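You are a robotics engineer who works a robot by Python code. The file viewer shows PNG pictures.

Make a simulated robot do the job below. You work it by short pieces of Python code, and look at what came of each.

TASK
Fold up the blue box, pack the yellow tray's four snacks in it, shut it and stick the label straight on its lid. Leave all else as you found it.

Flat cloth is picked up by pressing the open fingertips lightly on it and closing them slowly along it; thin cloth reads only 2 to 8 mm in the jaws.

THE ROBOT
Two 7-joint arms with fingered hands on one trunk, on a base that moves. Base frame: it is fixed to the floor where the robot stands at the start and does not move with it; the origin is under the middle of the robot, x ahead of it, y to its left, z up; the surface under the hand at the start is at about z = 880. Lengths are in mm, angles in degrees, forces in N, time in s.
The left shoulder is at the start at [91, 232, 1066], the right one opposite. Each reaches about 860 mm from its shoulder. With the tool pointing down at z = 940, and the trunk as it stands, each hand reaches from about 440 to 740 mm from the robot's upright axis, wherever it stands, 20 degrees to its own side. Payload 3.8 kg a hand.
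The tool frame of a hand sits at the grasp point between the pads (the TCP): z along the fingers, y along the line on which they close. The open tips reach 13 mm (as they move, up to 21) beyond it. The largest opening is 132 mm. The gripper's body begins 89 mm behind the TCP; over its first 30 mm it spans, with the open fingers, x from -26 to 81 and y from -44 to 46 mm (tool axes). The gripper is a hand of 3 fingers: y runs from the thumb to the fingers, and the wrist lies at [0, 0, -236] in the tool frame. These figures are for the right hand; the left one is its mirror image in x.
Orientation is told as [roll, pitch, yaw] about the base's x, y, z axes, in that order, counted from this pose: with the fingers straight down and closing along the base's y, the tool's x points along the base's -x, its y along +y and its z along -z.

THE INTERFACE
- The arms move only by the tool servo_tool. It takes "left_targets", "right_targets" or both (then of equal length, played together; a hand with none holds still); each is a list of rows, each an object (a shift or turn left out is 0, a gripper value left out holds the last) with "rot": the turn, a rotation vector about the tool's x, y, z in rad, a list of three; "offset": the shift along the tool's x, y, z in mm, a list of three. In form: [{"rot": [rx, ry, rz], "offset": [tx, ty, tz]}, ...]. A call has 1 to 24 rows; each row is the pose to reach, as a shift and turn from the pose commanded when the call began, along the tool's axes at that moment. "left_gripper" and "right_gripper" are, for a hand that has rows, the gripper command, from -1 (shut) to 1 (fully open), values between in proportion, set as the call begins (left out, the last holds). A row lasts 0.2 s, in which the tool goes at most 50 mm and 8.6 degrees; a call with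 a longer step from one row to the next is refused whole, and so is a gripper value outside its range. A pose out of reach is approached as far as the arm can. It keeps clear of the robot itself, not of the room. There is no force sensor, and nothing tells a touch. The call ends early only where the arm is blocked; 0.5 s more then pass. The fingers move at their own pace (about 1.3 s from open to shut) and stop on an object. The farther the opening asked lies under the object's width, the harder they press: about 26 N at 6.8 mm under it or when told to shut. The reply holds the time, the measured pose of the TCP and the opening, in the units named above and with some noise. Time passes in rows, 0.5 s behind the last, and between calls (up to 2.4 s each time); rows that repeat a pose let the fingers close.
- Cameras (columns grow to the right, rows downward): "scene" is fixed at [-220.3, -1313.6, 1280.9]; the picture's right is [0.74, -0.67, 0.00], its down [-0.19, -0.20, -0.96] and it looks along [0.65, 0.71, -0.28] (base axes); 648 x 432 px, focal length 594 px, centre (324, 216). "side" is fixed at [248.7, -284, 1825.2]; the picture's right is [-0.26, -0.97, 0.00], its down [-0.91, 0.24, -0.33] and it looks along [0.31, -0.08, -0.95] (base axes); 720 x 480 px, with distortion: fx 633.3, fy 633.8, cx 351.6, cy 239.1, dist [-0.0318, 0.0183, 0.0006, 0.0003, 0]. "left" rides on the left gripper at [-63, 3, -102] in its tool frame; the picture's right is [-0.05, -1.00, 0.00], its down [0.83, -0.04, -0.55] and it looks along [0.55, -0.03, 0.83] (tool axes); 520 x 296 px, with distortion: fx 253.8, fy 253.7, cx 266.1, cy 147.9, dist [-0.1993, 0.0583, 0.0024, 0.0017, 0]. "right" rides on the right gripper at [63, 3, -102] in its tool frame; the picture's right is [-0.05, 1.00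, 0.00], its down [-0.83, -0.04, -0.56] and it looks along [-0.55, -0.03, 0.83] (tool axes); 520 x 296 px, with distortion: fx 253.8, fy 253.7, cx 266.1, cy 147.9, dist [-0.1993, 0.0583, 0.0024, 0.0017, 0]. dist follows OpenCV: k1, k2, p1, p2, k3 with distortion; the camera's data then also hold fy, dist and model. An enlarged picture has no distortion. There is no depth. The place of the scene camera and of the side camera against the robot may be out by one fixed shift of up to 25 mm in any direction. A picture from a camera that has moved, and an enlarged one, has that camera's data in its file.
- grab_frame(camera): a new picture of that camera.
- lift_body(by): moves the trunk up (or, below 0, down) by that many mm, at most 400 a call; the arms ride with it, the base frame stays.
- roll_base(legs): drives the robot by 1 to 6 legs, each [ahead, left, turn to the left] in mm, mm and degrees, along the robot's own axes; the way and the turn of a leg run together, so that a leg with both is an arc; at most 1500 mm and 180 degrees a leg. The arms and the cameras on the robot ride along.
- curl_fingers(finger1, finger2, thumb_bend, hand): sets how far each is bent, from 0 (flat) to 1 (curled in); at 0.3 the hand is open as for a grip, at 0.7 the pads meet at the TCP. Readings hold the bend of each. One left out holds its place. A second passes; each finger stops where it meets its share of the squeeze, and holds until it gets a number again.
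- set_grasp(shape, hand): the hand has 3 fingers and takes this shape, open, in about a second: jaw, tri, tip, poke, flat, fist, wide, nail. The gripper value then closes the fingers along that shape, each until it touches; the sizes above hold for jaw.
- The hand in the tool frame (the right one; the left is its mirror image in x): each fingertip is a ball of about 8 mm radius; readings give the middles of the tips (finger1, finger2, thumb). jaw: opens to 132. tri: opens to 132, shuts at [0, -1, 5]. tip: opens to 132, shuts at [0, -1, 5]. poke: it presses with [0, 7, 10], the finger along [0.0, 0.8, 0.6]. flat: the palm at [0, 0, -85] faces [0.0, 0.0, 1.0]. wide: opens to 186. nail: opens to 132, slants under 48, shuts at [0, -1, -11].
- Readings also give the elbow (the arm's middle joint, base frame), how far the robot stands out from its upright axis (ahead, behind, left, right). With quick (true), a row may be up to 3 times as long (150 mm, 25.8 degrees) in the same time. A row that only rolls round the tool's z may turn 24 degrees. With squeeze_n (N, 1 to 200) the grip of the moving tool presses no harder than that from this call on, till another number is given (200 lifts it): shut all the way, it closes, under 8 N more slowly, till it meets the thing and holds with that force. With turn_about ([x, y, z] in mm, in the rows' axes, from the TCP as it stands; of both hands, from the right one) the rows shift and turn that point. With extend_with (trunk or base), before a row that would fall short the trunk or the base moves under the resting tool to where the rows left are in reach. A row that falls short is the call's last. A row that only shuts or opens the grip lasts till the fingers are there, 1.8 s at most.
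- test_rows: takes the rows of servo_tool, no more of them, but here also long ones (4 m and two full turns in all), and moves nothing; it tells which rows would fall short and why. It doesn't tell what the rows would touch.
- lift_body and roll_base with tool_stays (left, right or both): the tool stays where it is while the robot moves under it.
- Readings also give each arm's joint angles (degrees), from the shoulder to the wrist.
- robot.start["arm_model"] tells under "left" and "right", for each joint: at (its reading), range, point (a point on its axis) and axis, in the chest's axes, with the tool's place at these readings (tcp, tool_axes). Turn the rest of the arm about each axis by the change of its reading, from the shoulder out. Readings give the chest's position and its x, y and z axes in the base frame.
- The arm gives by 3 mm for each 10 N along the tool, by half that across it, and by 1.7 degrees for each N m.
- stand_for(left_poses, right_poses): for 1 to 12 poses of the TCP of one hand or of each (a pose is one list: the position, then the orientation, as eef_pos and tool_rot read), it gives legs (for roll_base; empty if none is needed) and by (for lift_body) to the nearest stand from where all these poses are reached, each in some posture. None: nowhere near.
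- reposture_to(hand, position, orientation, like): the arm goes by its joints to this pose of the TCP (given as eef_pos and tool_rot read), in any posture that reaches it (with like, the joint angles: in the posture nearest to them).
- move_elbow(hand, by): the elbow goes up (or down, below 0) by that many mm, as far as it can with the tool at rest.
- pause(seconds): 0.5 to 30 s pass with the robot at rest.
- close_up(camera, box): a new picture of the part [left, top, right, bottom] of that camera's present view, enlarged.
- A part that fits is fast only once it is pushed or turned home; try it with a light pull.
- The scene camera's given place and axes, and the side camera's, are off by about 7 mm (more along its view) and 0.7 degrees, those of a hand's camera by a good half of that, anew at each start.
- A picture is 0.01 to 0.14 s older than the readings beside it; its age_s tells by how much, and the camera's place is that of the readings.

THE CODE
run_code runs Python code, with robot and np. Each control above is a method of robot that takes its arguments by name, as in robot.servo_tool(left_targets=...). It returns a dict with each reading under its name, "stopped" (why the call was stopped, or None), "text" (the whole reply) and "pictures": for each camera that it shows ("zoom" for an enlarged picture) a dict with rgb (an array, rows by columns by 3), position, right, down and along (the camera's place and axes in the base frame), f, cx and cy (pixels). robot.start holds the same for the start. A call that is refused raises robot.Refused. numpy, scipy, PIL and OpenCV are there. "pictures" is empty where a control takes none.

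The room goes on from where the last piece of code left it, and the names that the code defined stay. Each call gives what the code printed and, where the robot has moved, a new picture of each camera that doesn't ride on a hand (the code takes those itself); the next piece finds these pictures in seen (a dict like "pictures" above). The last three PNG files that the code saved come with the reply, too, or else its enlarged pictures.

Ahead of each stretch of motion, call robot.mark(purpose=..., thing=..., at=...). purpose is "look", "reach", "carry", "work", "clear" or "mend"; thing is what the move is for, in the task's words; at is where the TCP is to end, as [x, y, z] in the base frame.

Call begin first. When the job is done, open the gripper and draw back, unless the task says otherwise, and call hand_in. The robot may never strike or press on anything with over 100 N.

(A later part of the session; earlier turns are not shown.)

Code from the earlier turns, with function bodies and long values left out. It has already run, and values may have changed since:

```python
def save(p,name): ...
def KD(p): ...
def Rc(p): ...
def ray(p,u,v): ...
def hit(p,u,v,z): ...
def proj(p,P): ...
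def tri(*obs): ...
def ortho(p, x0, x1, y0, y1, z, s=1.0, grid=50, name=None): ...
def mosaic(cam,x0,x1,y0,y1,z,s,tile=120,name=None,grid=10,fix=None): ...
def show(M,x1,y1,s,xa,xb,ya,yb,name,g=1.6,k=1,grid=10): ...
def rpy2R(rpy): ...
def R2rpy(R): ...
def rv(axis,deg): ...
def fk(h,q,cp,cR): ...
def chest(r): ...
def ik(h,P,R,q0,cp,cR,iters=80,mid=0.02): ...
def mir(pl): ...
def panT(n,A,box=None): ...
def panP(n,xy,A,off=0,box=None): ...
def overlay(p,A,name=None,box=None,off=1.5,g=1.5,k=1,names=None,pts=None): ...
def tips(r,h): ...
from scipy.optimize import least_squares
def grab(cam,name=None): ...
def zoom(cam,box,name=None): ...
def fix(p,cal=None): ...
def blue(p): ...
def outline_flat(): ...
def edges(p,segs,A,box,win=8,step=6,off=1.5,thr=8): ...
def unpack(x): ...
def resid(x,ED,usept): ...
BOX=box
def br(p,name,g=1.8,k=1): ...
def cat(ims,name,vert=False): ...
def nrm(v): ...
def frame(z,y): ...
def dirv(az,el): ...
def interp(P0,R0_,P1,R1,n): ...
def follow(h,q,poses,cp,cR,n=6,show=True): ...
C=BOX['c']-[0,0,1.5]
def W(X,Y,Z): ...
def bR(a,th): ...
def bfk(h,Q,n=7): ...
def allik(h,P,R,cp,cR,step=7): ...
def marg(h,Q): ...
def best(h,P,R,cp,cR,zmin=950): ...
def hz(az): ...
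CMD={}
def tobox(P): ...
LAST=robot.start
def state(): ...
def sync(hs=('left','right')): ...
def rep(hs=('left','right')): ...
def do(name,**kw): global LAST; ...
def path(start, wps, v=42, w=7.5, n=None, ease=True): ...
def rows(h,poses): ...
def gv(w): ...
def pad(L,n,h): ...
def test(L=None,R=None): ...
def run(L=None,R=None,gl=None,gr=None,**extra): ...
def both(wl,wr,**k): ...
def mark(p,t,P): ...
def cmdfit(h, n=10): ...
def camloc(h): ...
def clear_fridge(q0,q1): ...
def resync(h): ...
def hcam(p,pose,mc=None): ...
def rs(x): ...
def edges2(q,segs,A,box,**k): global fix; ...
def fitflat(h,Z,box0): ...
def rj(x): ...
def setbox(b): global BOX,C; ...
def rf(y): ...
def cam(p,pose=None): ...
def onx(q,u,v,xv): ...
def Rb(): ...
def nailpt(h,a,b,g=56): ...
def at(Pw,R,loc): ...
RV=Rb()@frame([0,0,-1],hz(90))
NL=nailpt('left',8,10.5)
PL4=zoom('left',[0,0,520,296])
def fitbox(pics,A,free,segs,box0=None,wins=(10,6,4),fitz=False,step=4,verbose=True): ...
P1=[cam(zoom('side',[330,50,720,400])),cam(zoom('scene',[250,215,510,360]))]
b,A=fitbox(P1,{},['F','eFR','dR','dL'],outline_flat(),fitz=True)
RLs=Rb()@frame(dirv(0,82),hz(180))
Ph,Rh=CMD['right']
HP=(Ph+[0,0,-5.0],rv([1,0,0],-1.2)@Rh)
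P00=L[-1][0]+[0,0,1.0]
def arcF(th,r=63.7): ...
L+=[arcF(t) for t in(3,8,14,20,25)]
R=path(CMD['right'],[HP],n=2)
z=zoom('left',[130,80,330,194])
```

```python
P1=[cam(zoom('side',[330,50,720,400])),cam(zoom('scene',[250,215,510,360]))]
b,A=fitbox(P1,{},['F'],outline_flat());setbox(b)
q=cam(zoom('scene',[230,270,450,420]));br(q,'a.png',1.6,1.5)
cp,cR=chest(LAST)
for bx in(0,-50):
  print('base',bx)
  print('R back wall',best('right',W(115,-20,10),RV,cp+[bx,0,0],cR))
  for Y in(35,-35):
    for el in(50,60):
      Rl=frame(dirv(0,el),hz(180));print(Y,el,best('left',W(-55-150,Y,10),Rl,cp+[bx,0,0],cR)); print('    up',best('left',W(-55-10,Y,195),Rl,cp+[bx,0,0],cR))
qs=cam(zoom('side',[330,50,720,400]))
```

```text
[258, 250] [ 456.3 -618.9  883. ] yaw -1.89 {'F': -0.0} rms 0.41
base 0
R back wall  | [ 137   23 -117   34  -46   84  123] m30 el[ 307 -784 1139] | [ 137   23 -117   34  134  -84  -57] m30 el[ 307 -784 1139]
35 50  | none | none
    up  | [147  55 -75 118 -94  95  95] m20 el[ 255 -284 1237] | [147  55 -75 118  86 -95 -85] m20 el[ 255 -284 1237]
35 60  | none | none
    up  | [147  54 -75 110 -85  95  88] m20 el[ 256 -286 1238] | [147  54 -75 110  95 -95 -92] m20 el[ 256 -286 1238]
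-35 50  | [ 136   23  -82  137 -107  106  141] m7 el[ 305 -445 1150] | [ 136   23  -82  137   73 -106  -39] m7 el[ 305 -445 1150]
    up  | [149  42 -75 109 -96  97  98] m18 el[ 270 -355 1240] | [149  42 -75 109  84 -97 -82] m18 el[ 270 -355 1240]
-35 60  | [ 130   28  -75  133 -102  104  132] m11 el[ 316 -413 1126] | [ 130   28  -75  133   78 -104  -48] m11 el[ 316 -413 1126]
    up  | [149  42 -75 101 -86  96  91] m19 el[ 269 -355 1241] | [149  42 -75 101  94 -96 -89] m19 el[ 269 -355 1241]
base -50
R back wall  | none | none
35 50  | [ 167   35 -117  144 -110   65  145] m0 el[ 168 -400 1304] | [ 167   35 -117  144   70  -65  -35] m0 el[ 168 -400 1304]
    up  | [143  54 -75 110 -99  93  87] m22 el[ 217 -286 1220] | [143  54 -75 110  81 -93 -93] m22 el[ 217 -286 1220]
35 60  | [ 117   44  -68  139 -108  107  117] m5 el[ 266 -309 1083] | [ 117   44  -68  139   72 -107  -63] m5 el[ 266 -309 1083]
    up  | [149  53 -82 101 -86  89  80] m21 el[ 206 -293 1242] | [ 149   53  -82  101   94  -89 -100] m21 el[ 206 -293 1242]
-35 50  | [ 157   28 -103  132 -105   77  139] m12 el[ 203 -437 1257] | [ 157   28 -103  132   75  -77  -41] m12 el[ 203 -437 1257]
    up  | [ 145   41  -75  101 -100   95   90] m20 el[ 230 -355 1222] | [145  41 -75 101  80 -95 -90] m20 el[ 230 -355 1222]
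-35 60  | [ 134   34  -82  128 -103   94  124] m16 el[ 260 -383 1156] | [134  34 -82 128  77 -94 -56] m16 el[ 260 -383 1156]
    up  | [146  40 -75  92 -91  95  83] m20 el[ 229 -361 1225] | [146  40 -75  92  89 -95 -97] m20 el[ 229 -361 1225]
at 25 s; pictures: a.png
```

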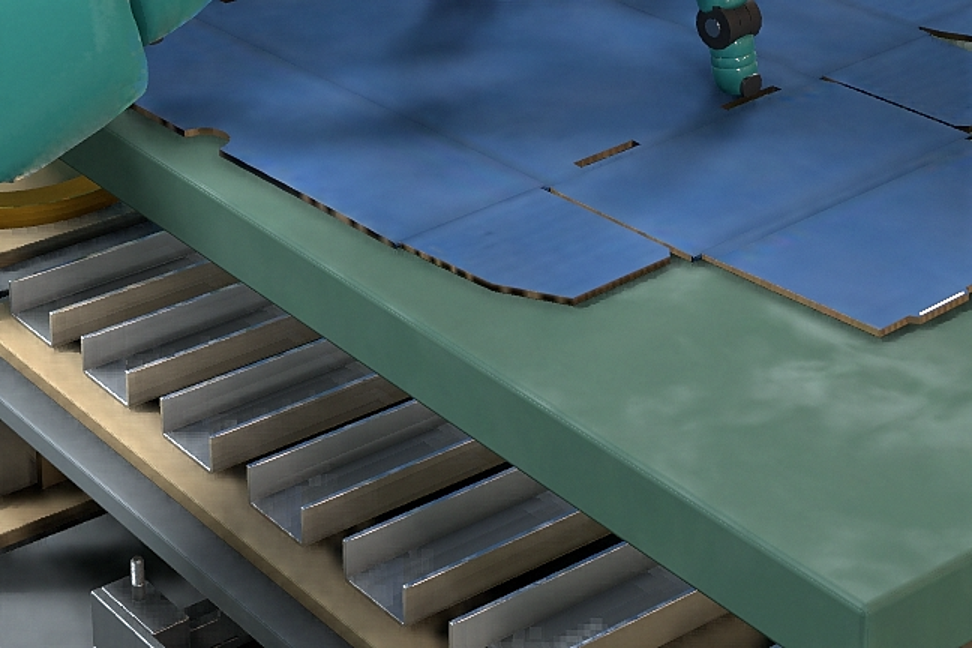

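```python
ZOFF=2.5
def setbox(b):
    global BOX,C
    BOX={'c':np.array(b['c'],float),'yaw':float(b['yaw'])};C=BOX['c']-[0,0,1.5+ZOFF]
setbox(BOX)
RV=Rb()@frame([0,0,-1],hz(90));RL30=Rb()@frame(dirv(0,60),hz(180))
FT=np.array([0,30,-11.])
R=path(CMD['right'],[(W(50,-27,28),RV)],n=2);R+=path(R[-1],[(W(105,-28,28),RV)],n=2);R+=path(R[-1],[(W(113,-28,11),RV)],n=2)
L=path(CMD['left'],[at(W(-160,38,22),RL30,FT)],n=6)
test(L,R)
mark('reach','blue box back wall',R[-1][0])
run(L,R,gl=44);rep()
br(grab('right'),'a.png',1.3,1.5);br(grab('left'),'b.png',1.3,1.5)
```

```text
6 rows: every row is in reach
left fingertips at the last pose, as now bent (base frame): [[301.0, -564.0, 903.0], [300.0, -588.0, 903.0], [346.0, -577.0, 931.0]]
right fingertips at the last pose, as now bent (base frame): [[559.0, -576.0, 884.0], [583.0, -577.0, 885.0], [566.0, -725.0, 886.0]]
NOTE ["left joints allow a turn about the tool's z of: [290.0, -60.0]", "right joints allow a turn about the tool's z of: [50.0, -300.0]"]
t 26.5 stopped None base [-92.1, -613.5, -0.3] chest [-47.6, -613.5, 1049.8]
left tcp [ 328.5 -576.6  907. ] rpy [-30.1   0.1  88.3] lag [-0.6  0.1  0.5] rotlag [-0.1 -0.1  0.2] w 40.5 nail [0.61, 0.61, 0.42]
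   q [ 148.   51.  -98.  136. -101.   76.  116.] elbow [267.6, -304.5, 1229.6] tips [[-12.0, 30.0, -10.9], [12.0, 29.9, -9.8], [-0.5, -31.3, -12.0]] 
   tips in box [[-160.6, 49.9, 22.4], [-159.9, 25.9, 21.5], [-108.1, 38.7, 54.1]]
right tcp [ 567.5 -649.7  894. ] rpy [ 0.3 -0.2 -1.6] lag [-0.8  0.9  4. ] rotlag [ 0.3 -0.2  0.3] w 131.6 jaw [0.3, 0.3, 0.3]
   q [ 133.   27. -102.   38.  -61.   87.  128.] elbow [311.6, -803.5, 1129.9] tips [[11.5, 73.8, 4.8], [-12.6, 74.2, 4.7], [0.1, -75.9, 4.3]] 
   tips in box [[100.3, 46.6, 10.5], [124.4, 47.2, 10.7], [112.5, -103.0, 10.3]]
at 27 s; pictures: scene, side, a.png, b.png
```

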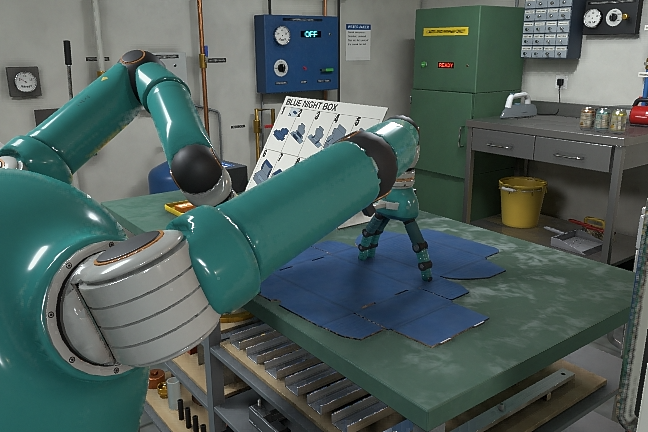

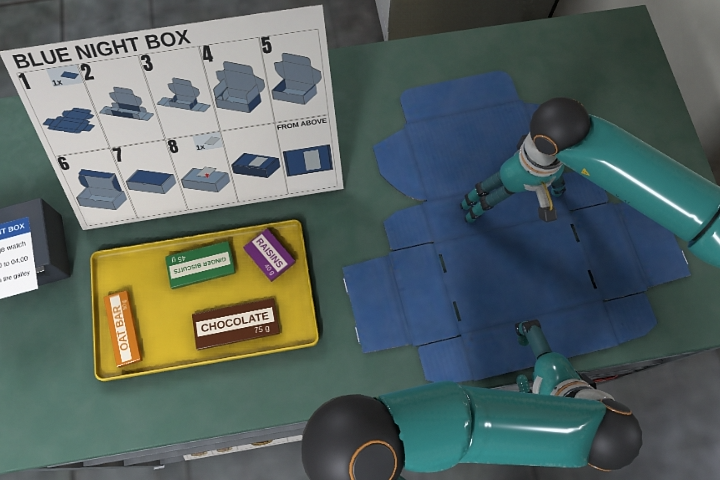

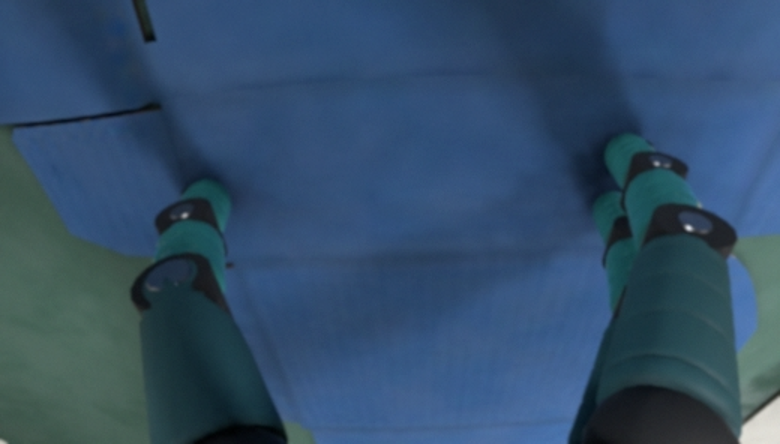

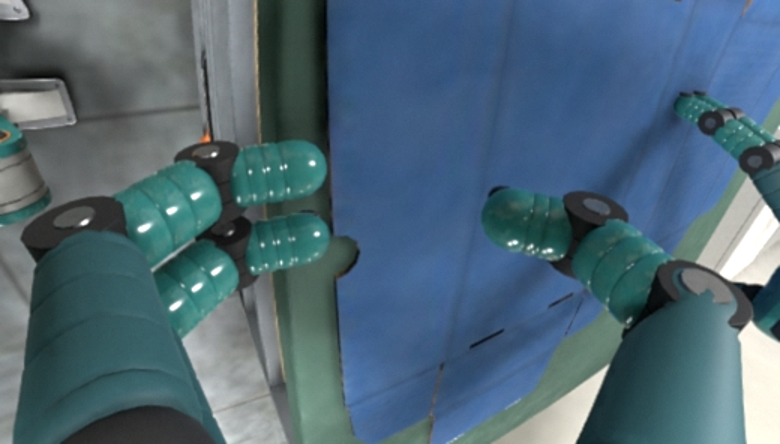

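```python
mark('work','blue box',CMD['right'][0]+[-50,0,0])
r=do('roll_base',legs=[[-50,0,0]]);print([l for l in r['text'].split('\n') if not l.startswith(('left_','right_'))])
oldR=CMD['right'];oldL=CMD['left']
for h in('left','right'):
    CMD[h]=(cmdfit(h,6)[0],CMD[h][1])
print(CMD['left'][0]-oldL[0],CMD['right'][0]-oldR[0]);rep()
P1=[cam(zoom('side',[330,50,720,420])),cam(zoom('scene',[230,215,510,380]))]
b0={'c':BOX['c']+[-50,0,0],'yaw':BOX['yaw']}
overlay(P1[0],{},'a.png',box=b0);overlay(P1[1],{},'b.png',box=b0,k=1.3)
```

```text
['t: 28.0', 'trunk travel left (down, up): [-351.0, 131.0]', 'robot x, y, heading: [-144.6, -611.7, -0.1]', 'stands out: [711.0, 280.0, 383.0, 299.0]', 'chest position: [-95.7, -612.0, 1049.6]', 'chest axes: [[0.875, -0.0027, -0.4841], [0.0031, 1.0, 0.0], [0.4841, -0.0015, 0.875]]']
[-50.6  -0.5   0.3] [-49.2   0.3   3.3]
t 28.0 stopped None base [-144.6, -611.7, -0.1] chest [-95.7, -612.0, 1049.6]
left tcp [ 279.3 -576.5  906.7] rpy [-29.9  -0.1  88.2] lag [ 0.8  0.7 -0.1] rotlag [0.1 0.1 0.1] w 40.5 nail [0.61, 0.61, 0.42]
   q [ 148.   51.  -98.  136. -100.   76.  116.] elbow [220.6, -302.0, 1231.4] tips [[-12.0, 30.0, -10.9], [12.0, 29.9, -9.8], [-0.5, -31.3, -12.0]] 
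   tips in box [[-209.8, 48.5, 22.2], [-209.1, 24.5, 21.3], [-157.2, 37.0, 53.7]]
right tcp [ 519.6 -649.7  893.3] rpy [ 0.1 -0.3 -1.6] lag [0.5 0.6 0. ] rotlag [ 0.1 -0.3  0.3] w 130.9 jaw [0.29, 0.29, 0.3]
   q [ 133.   27. -102.   39.  -61.   86.  128.] elbow [266.0, -807.7, 1133.3] tips [[12.4, 75.7, 4.6], [-12.2, 75.7, 4.6], [0.1, -75.9, 4.3]] 
   tips in box [[51.5, 46.9, 9.8], [76.1, 47.1, 9.9], [64.6, -104.6, 9.9]]
at 28 s; pictures: scene, side, a.png, b.png
```

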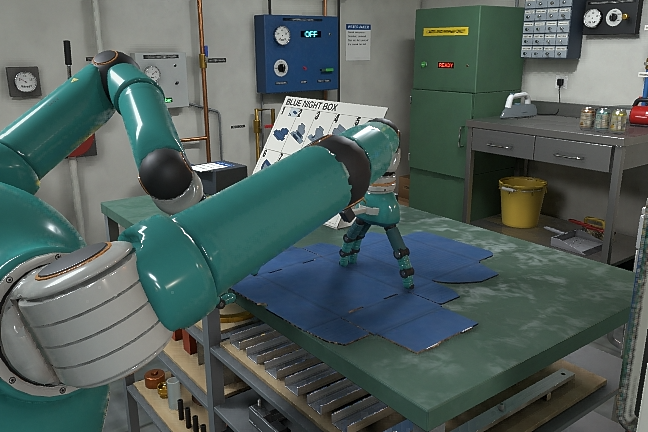

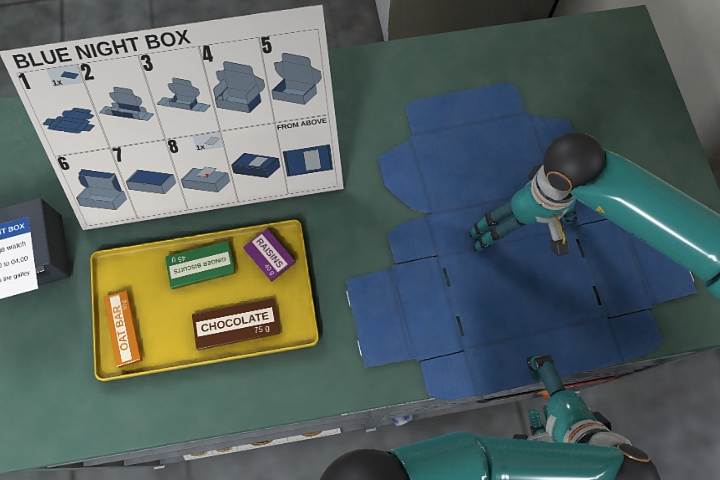

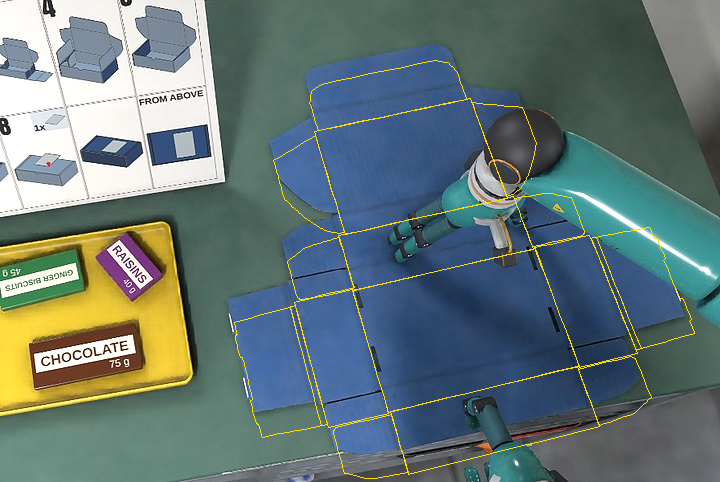

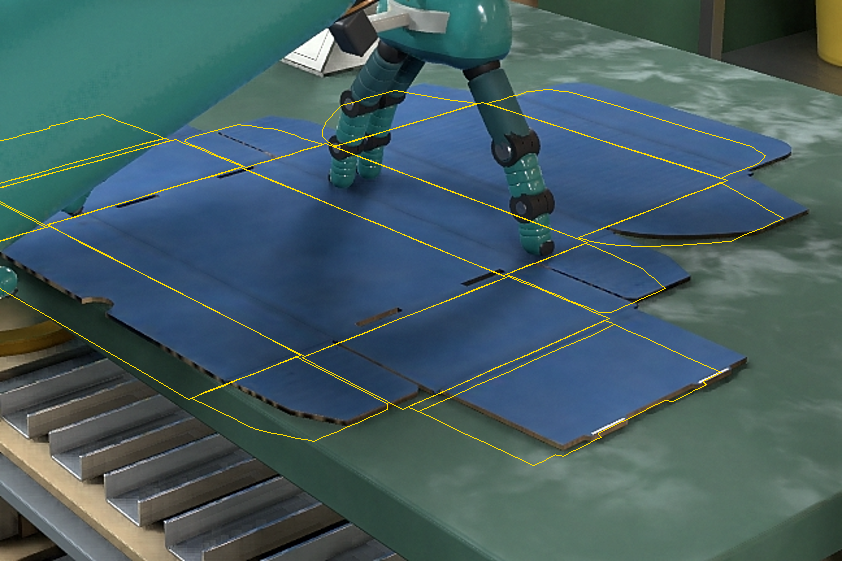

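```python
b0={'c':BOX['c']+[-27,0,0],'yaw':BOX['yaw']}
b,A=fitbox(P1,{},['F'],outline_flat(),box0=b0,wins=(14,8,4));setbox(b)
overlay(P1[0],A,'a.png');overlay(P1[1],A,'b.png',k=1.3);rep()
z=zoom('left',[0,0,520,296]);overlay(cam(z),A,'c.png',k=2)
q=cam(zoom('side',[250,380,420,480]))
print('table edge',[tobox(hit(cam(grab('scene')),u,v,881.5)).round() for u,v in((428,405),(300,325))])
```

```text
[303, 264] [ 433. -617.  883.] yaw -2.64 {'F': -0.0} rms 0.42
t 28.0 stopped None base [-144.6, -611.7, -0.1] chest [-95.7, -612.0, 1049.6]
left tcp [ 279.3 -576.5  906.7] rpy [-29.9  -0.1  88.2] lag [ 0.8  0.7 -0.1] rotlag [0.1 0.1 0.1] w 40.5 nail [0.61, 0.61, 0.42]
   q [ 148.   51.  -98.  136. -100.   76.  116.] elbow [220.6, -302.0, 1231.4] tips [[-12.0, 30.0, -10.9], [12.0, 29.9, -9.8], [-0.5, -31.3, -12.0]] 
   tips in box [[-187.0, 44.9, 22.2], [-186.0, 20.9, 21.3], [-134.2, 34.1, 53.7]]
right tcp [ 519.6 -649.7  893.3] rpy [ 0.1 -0.3 -1.6] lag [0.5 0.6 0. ] rotlag [ 0.1 -0.3  0.3] w 130.9 jaw [0.29, 0.29, 0.3]
   q [ 133.   27. -102.   39.  -61.   86.  128.] elbow [266.0, -807.7, 1133.3] tips [[12.4, 75.7, 4.6], [-12.2, 75.7, 4.6], [0.1, -75.9, 4.3]] 
   tips in box [[74.3, 46.8, 9.8], [98.9, 47.2, 9.9], [89.4, -104.6, 9.9]]
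table edge [array([-147., -350.,    2.]), array([-135.,  -91.,    2.])]
at 28 s; pictures: a.png, b.png, c.png
```

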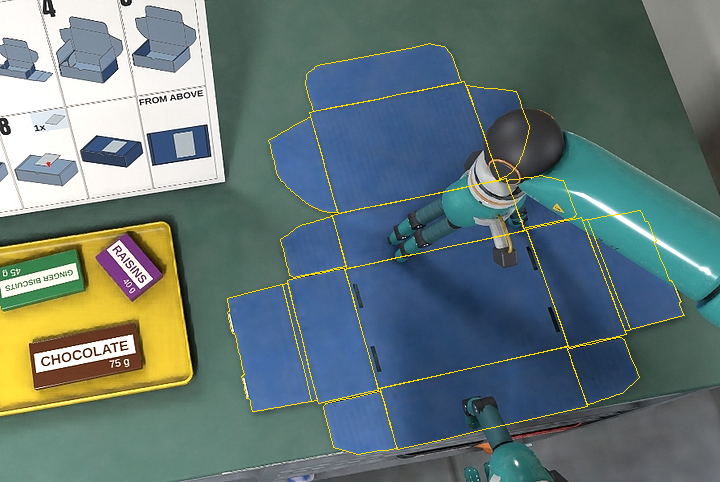

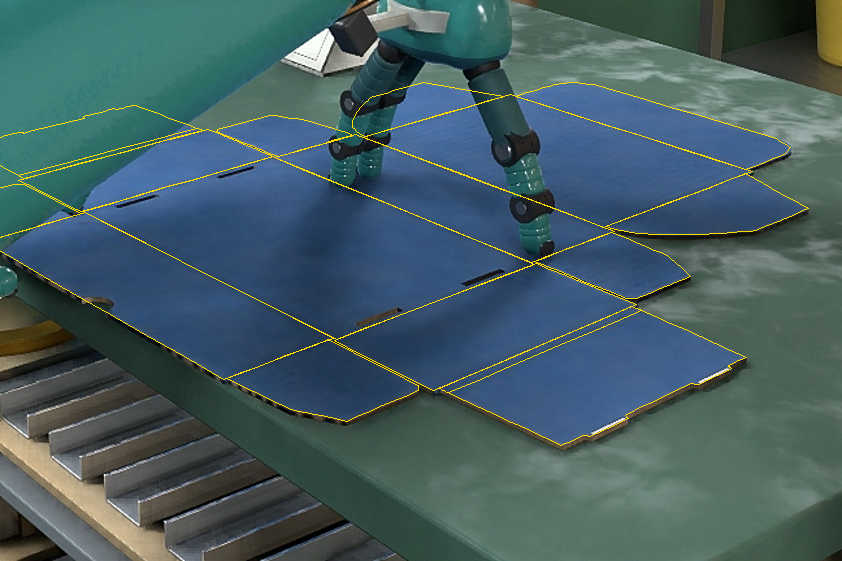

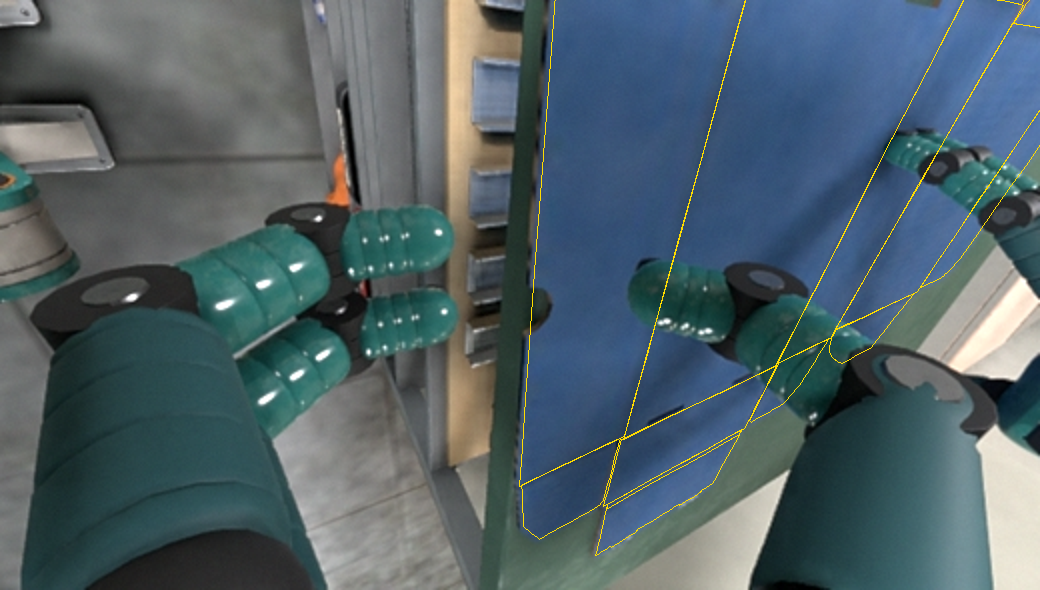

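```python
Ph,Rh=CMD['right']
R=[(Ph+[0,0,-3.5],Rh)];R+=path(R[-1],[(Ph+[-26,0,-3.5],Rh)],n=4)
mark('work','blue box',R[-1][0])
run(None,R)
P1=[cam(zoom('side',[330,50,720,420])),cam(zoom('scene',[230,215,510,380]))]
b0={'c':BOX['c']+[-20,0,0],'yaw':BOX['yaw']}
b,A=fitbox(P1,{},['F'],outline_flat(),box0=b0,wins=(20,12,6,4));setbox(b);rep()
overlay(P1[0],A,'a.png');overlay(P1[1],A,'b.png',k=1.3)
```

```text
NOTE ["right joints allow a turn about the tool's z of: [40.0, -310.0]"]
[317, 253] [ 414.6 -618.1  883. ] yaw -2.38 {'F': 0.1} rms 0.42
t 29.5 stopped None base [-144.7, -611.7, -0.1] chest [-95.2, -612.0, 1049.6]
left tcp [ 279.7 -576.4  906.5] rpy [-29.9  -0.1  88.2] lag [ 1.2  0.8 -0.3] rotlag [0.1 0.1 0.1] w 40.5 nail [0.61, 0.61, 0.42]
   q [ 148.   51.  -98.  136. -100.   76.  116.] elbow [216.2, -303.1, 1231.2] tips [[-12.0, 30.0, -10.9], [12.0, 29.9, -9.8], [-0.5, -31.3, -12.0]] 
   tips in box [[-168.1, 47.8, 22.0], [-167.2, 23.8, 21.1], [-115.4, 36.8, 53.5]]
right tcp [ 494.5 -649.4  894.3] rpy [ 0.2 -0.5 -1.6] lag [1.4 0.9 4.5] rotlag [ 0.2 -0.5  0.3] w 129.6 jaw [0.31, 0.31, 0.31]
   q [ 135.   33. -102.   53.  -62.   83.  136.] elbow [261.0, -839.5, 1151.1] tips [[12.4, 73.3, 4.9], [-12.2, 72.3, 4.8], [0.4, -74.1, 4.2]] 
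   tips in box [[67.8, 45.2, 10.5], [92.4, 44.6, 10.9], [81.8, -102.0, 10.8]]
at 30 s; pictures: scene, side, a.png, b.png
```

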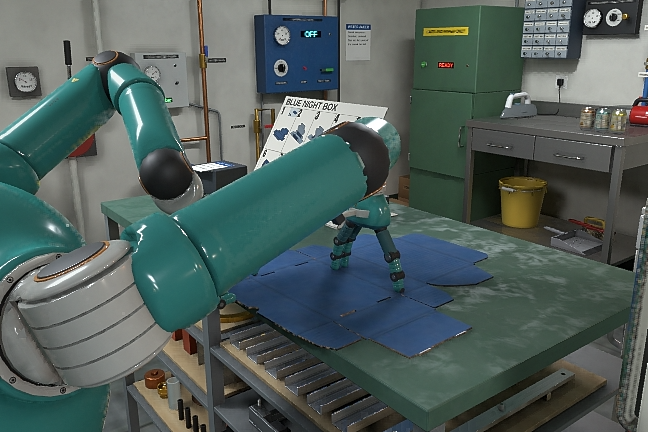

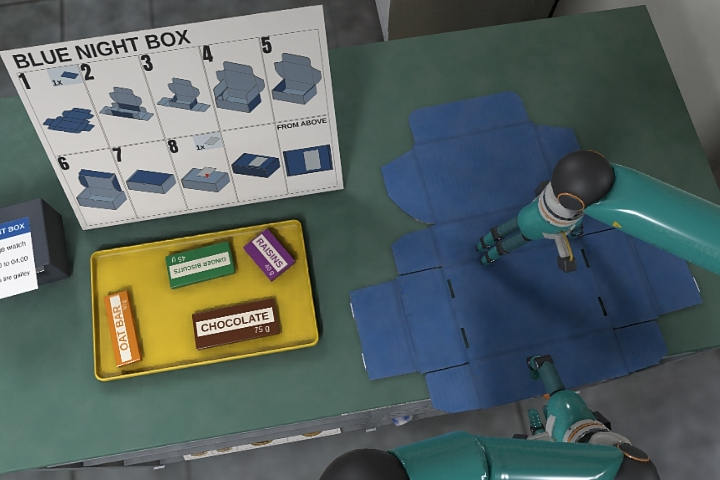

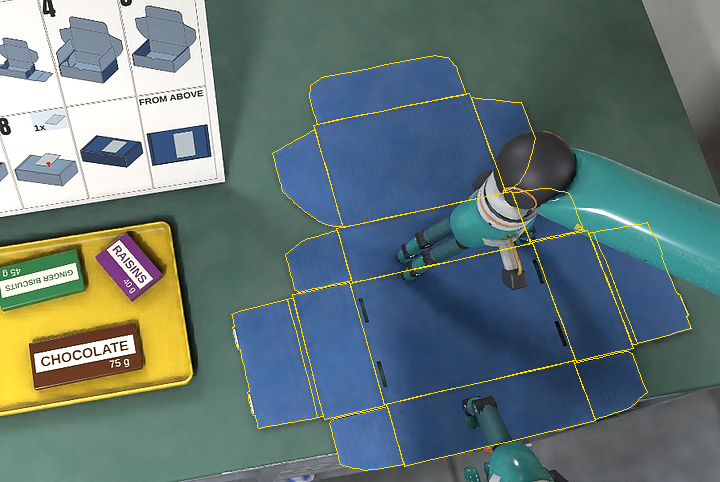

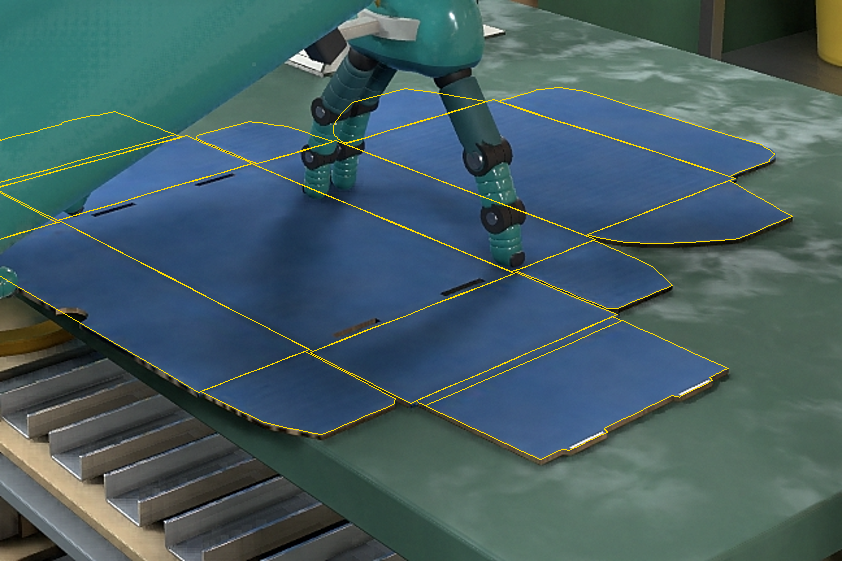

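```python
RV=Rb()@frame([0,0,-1],hz(90));RL30=Rb()@frame(dirv(0,60),hz(180))
FT=np.array([0,30,-10.6])
R=path(CMD['right'],[(W(84,-28,26),RV)],n=1);R+=path(R[-1],[(W(112,-28,26),RV)],n=2);R+=path(R[-1],[(W(114,-28,8),RV)],n=2)
L=path(CMD['left'],[at(W(-163,38,-13),RL30,FT)],n=3);L+=path(L[-1],[at(W(-133,38,-13),RL30,FT)],n=3)
def swing(th,rho,n=-9.3):
    t=np.radians(th);return at(W(74-rho*np.cos(t)+n*np.sin(t),38,1.5+rho*np.sin(t)+n*np.cos(t)),RL30,FT)
L+=[swing(t,206-t*0.2) for t in(1,5,11,18,24)]
test(L,R)
mark('work','blue box back crease',L[-1][0])
run(L,R);rep()
overlay(cam(zoom('left',[0,0,520,296])),{},'a.png',k=2,names=[])
br(zoom('scene',[200,200,500,400]),'b.png',1.5,1.5)
```

```text
11 rows: every row is in reach
left fingertips at the last pose, as now bent (base frame): [[303.0, -563.0, 954.0], [303.0, -587.0, 953.0], [355.0, -577.0, 985.0]]
right fingertips at the last pose, as now bent (base frame): [[518.0, -577.0, 882.0], [542.0, -578.0, 882.0], [525.0, -724.0, 883.0]]
NOTE ["left joints allow a turn about the tool's z of: [270.0, -70.0]", "right joints allow a turn about the tool's z of: [50.0, -300.0]"]
t 32.2 stopped None base [-144.7, -611.7, -0.1] chest [-95.9, -612.1, 1049.4]
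left tcp [ 335.1 -574.8  962. ] rpy [-30.    0.   87.8] lag [1.2 2.  2.3] rotlag [-0.   0.   0.2] w 43.1 nail [0.6, 0.6, 0.42]
   q [150.  56. -96. 124. -93.  76.  99.] elbow [201.2, -280.1, 1242.0] tips [[-11.4, 30.9, -11.5], [12.4, 31.0, -11.1], [-0.5, -31.3, -12.0]] 
   tips in box [[-113.8, 51.3, 77.5], [-113.6, 27.5, 77.1], [-60.1, 40.6, 109.0]]
right tcp [ 525.8 -650.1  895.1] rpy [ 0.4 -0.6 -2.2] lag [-1.5  0.8  8.1] rotlag [ 0.4 -0.6  0.2] w 132.0 jaw [0.29, 0.3, 0.3]
   q [ 132.   25. -102.   34.  -62.   88.  126.] elbow [265.0, -799.0, 1127.9] tips [[12.3, 74.9, 4.7], [-11.4, 74.2, 4.9], [-0.2, -75.5, 4.4]] 
   tips in box [[100.0, 47.6, 11.8], [123.7, 47.0, 11.8], [112.9, -102.8, 11.2]]
at 32 s; pictures: scene, side, a.png, b.png
```

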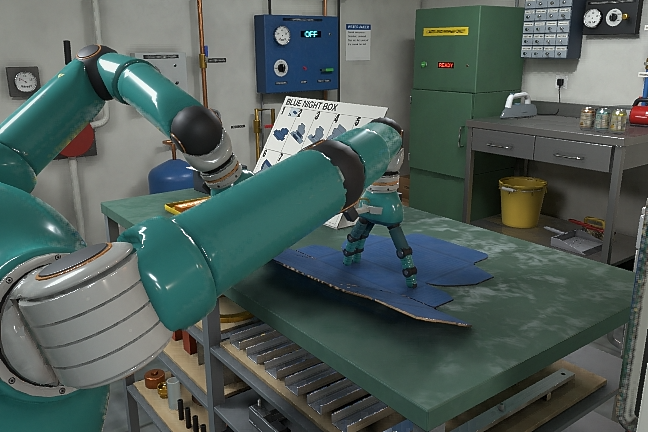

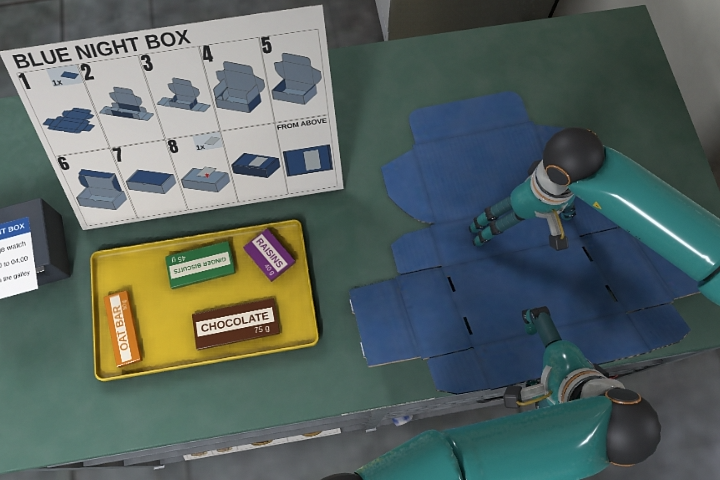

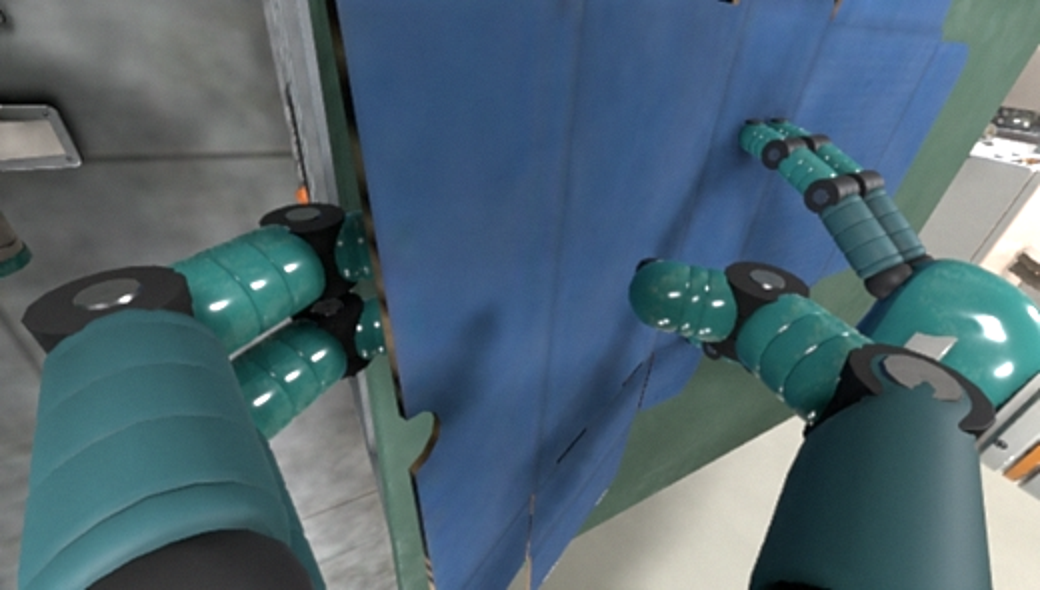

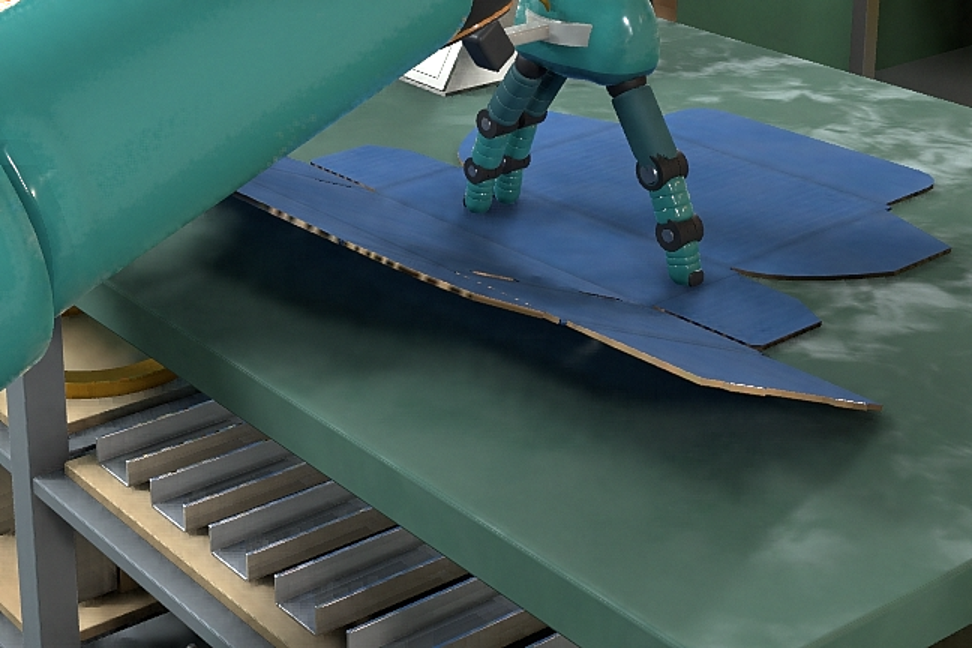

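```python
def tilted(base,A):
    # floor swung up about the back crease, back wall flat
    Rz=rv([0,0,1],base['yaw']);Ry=rv(Rz@[0,1,0],A.get('B',0));p=base['c']+Rz@[74,0,0]
    return {'c':p+Ry@(base['c']-p),'yaw':base['yaw'],'R':Ry}
def segs_all(names=None):
    S=outline_flat();return [s for s in S if names is None or s[0] in names]
def fitgen(pics,x0,un,segs,wins=(12,7,4),step=4,prior=0.02):
    x=np.array(x0,float)
    for win in wins:
        b,A=un(x);E=[(q,edges2(q,segs,A,b,win=win,step=step)) for q in pics];xs=x.copy()
        def f(x):
            b,AA=un(x);r=[]
            for q,e in E:
                for nm in sorted(set(a[0] for a in e)):
                    ee=[a for a in e if a[0]==nm]
                    r+=list(((proj(q,panP(nm,[a[1] for a in ee],AA,1.5,b))-np.array([a[2] for a in ee]))*np.array([a[3] for a in ee])).sum(1))
            return np.array(r+list((x-xs)*prior))
        s=least_squares(f,x,loss='soft_l1');x=s.x
    print([len(e) for q,e in E],x.round(1),'rms %.2f'%np.std(s.fun));return x
P1=[cam(zoom('side',[330,50,720,420])),cam(zoom('scene',[230,215,510,380]))]
def un(x):
    A=dict(B=x[3],F=x[4],oL=x[5],oR=x[6],iL=x[7],iR=x[8]);return tilted({'c':np.array([x[0],x[1],883.]),'yaw':x[2]},A),A
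x=fitgen(P1,[*BOX['c'][:2],BOX['yaw'],22,6,-2,-2,0,0],un,segs_all())
b,A=un(x);overlay(P1[0],A,'a.png',box=b,k=1.4);overlay(P1[1],A,'b.png',box=b,k=1.4)
```

```text
[283, 233] [ 414.9 -617.7   -2.5   23.1    3.2   -0.    -0.     0.8    0.1] rms 0.43
at 32 s; pictures: a.png, b.png
```

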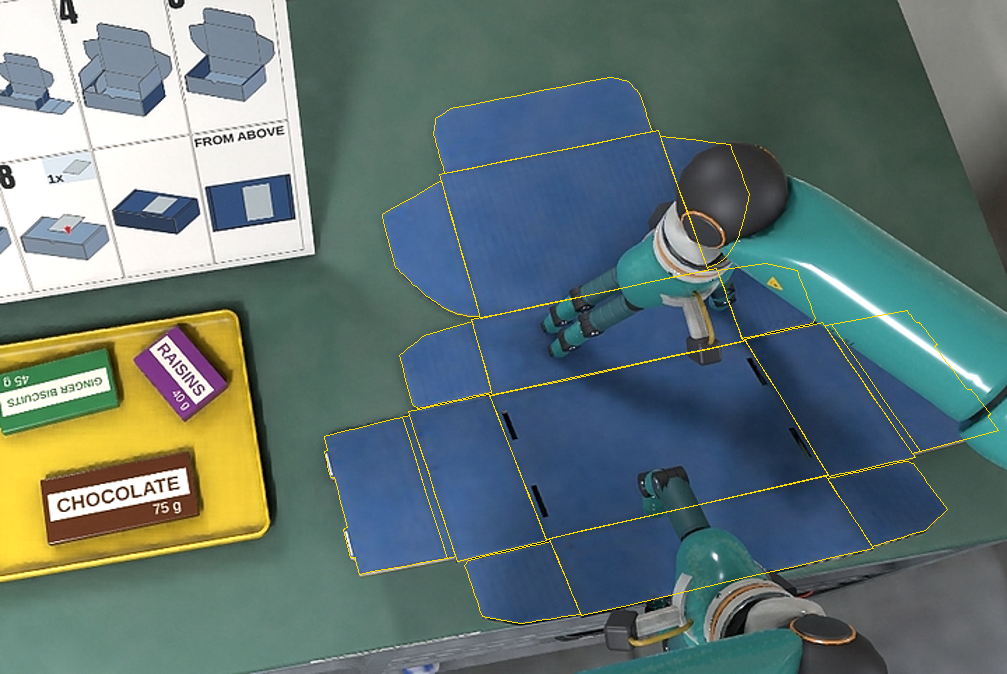

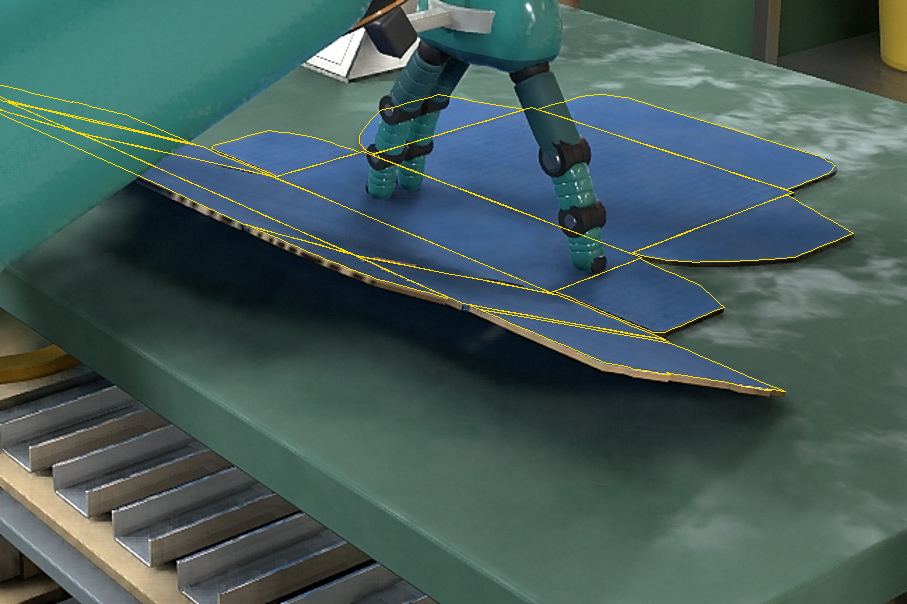

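```python
setbox({'c':[414.9,-617.7,883],'yaw':-2.5})
L=[swing(t,201) for t in(29,37,45,51,54,51,44,37)]
test(L)
mark('work','blue box back crease',L[-1][0])
run(L);rep()
P1=[cam(zoom('side',[330,50,720,420])),cam(zoom('scene',[230,180,510,380]))]
overlay(cam(zoom('left',[0,0,520,296])),{},'c.png',k=2,names=[])
b,A=un([*BOX['c'][:2],BOX['yaw'],38,0,0,0,0,0]);overlay(P1[0],A,'a.png',box=b,k=1.4);overlay(P1[1],A,'b.png',box=b,k=1.4)
```

```text
8 rows: every row is in reach
left fingertips at the last pose, as now bent (base frame): [[324.0, -563.0, 994.0], [323.0, -587.0, 994.0], [377.0, -577.0, 1026.0]]
NOTE ["left joints allow a turn about the tool's z of: [260.0, -80.0]"]
t 35.0 stopped None base [-144.7, -611.7, -0.1] chest [-95.7, -612.6, 1048.5]
left tcp [ 355.3 -578.1 1001.7] rpy [-30.   -0.1  87.8] lag [-0.5 -1.1  1.8] rotlag [ 0.1 -0.   0.2] w 42.8 nail [0.6, 0.6, 0.42]
   q [153.  56. -94. 117. -88.  77.  91.] elbow [194.3, -277.1, 1250.5] tips [[-11.6, 29.4, -10.3], [12.0, 30.4, -10.0], [-0.5, -31.3, -12.0]] 
   tips in box [[-91.9, 48.4, 116.9], [-92.5, 24.8, 116.1], [-40.2, 37.5, 148.7]]
right tcp [ 525.8 -649.9  895.2] rpy [ 0.3 -0.6 -2.2] lag [-1.5  1.   8.2] rotlag [ 0.3 -0.6  0.2] w 131.9 jaw [0.3, 0.3, 0.3]
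   q [ 133.   25. -102.   34.  -62.   88.  126.] elbow [262.4, -797.6, 1125.5] tips [[12.2, 74.0, 5.3], [-11.4, 74.2, 4.9], [-0.5, -75.3, 5.0]] 
   tips in box [[99.7, 46.6, 11.2], [123.3, 47.0, 11.8], [113.1, -102.6, 10.8]]
at 35 s; pictures: scene, side, c.png, a.png, b.png
```

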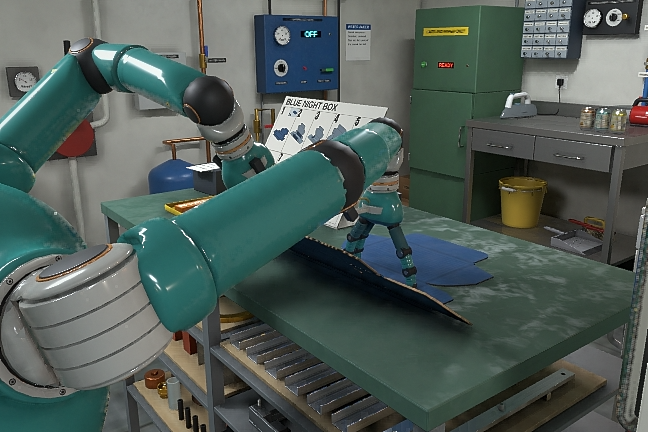

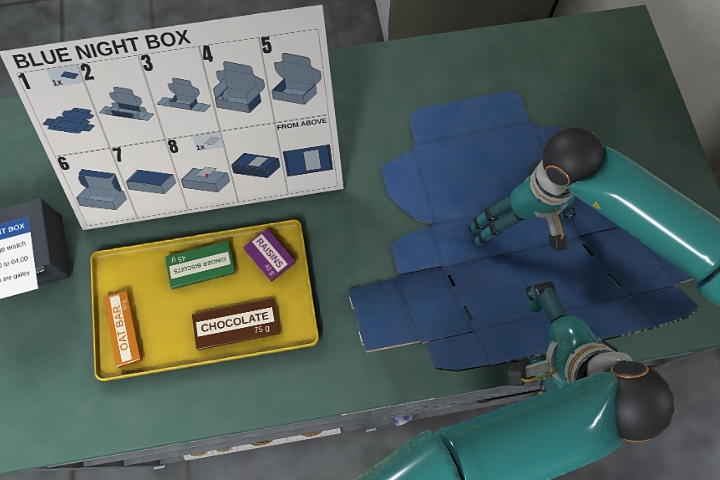

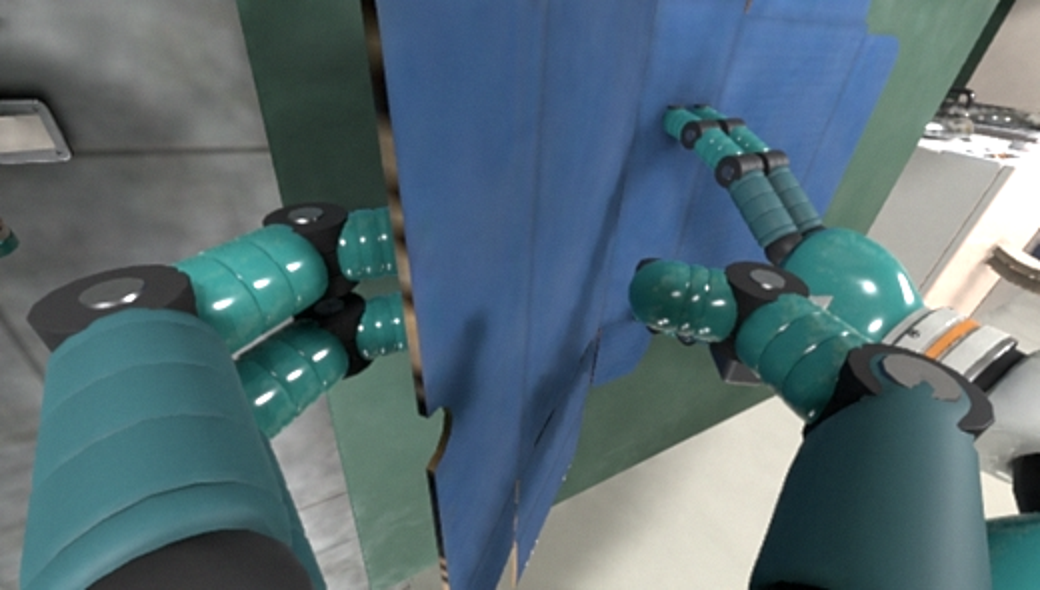

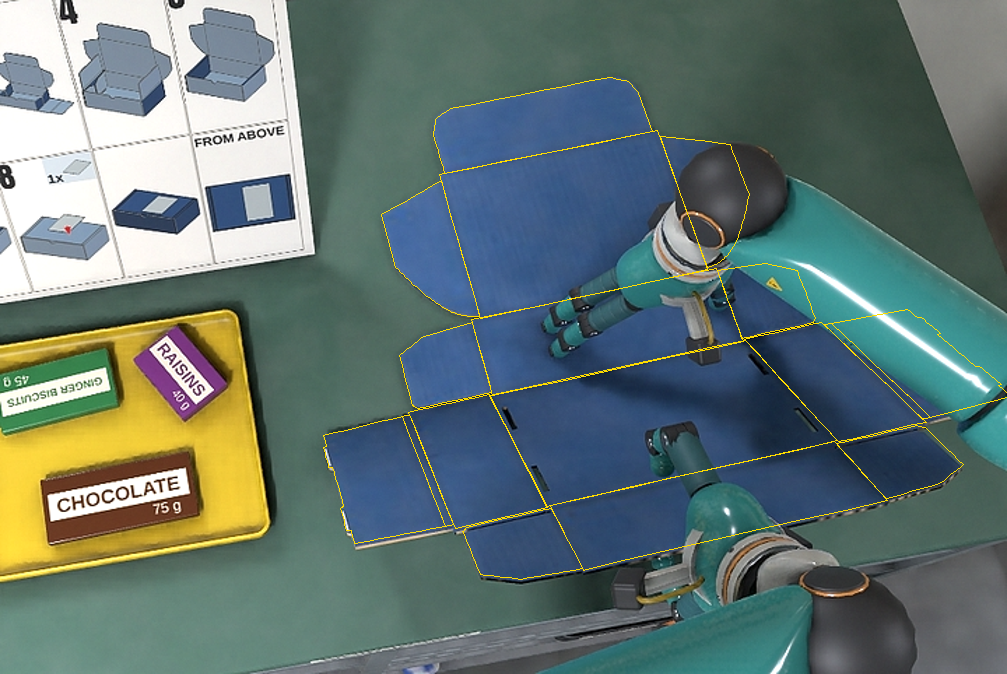

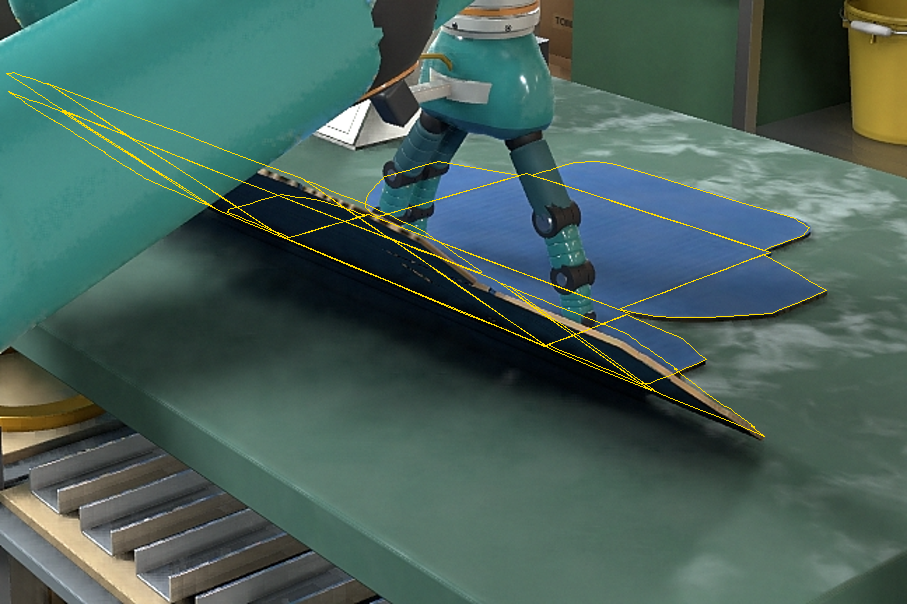

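```python
P1=[cam(zoom('side',[330,50,720,420])),cam(zoom('left',[0,0,520,296]),state()['left'])]
x=fitgen(P1[:1],[*BOX['c'][:2],BOX['yaw'],38,0,0,0,0,0],un,segs_all())
b,A=un(x);overlay(P1[1],A,'a.png',box=b,k=2);
Rp_,tp=panT('F',A,b);print((state()['left_w']+[0,0,ZOFF]-tp)@Rp_)
```

```text
[272] [ 415.1 -617.8   -2.5   36.7    1.9    0.1   -0.8   -0.     1.8] rms 0.48
[[-128.    48.5   -8.5]
 [-127.9   24.9   -9.5]
 [-107.3   37.6   48.6]]
at 35 s; pictures: a.png
```

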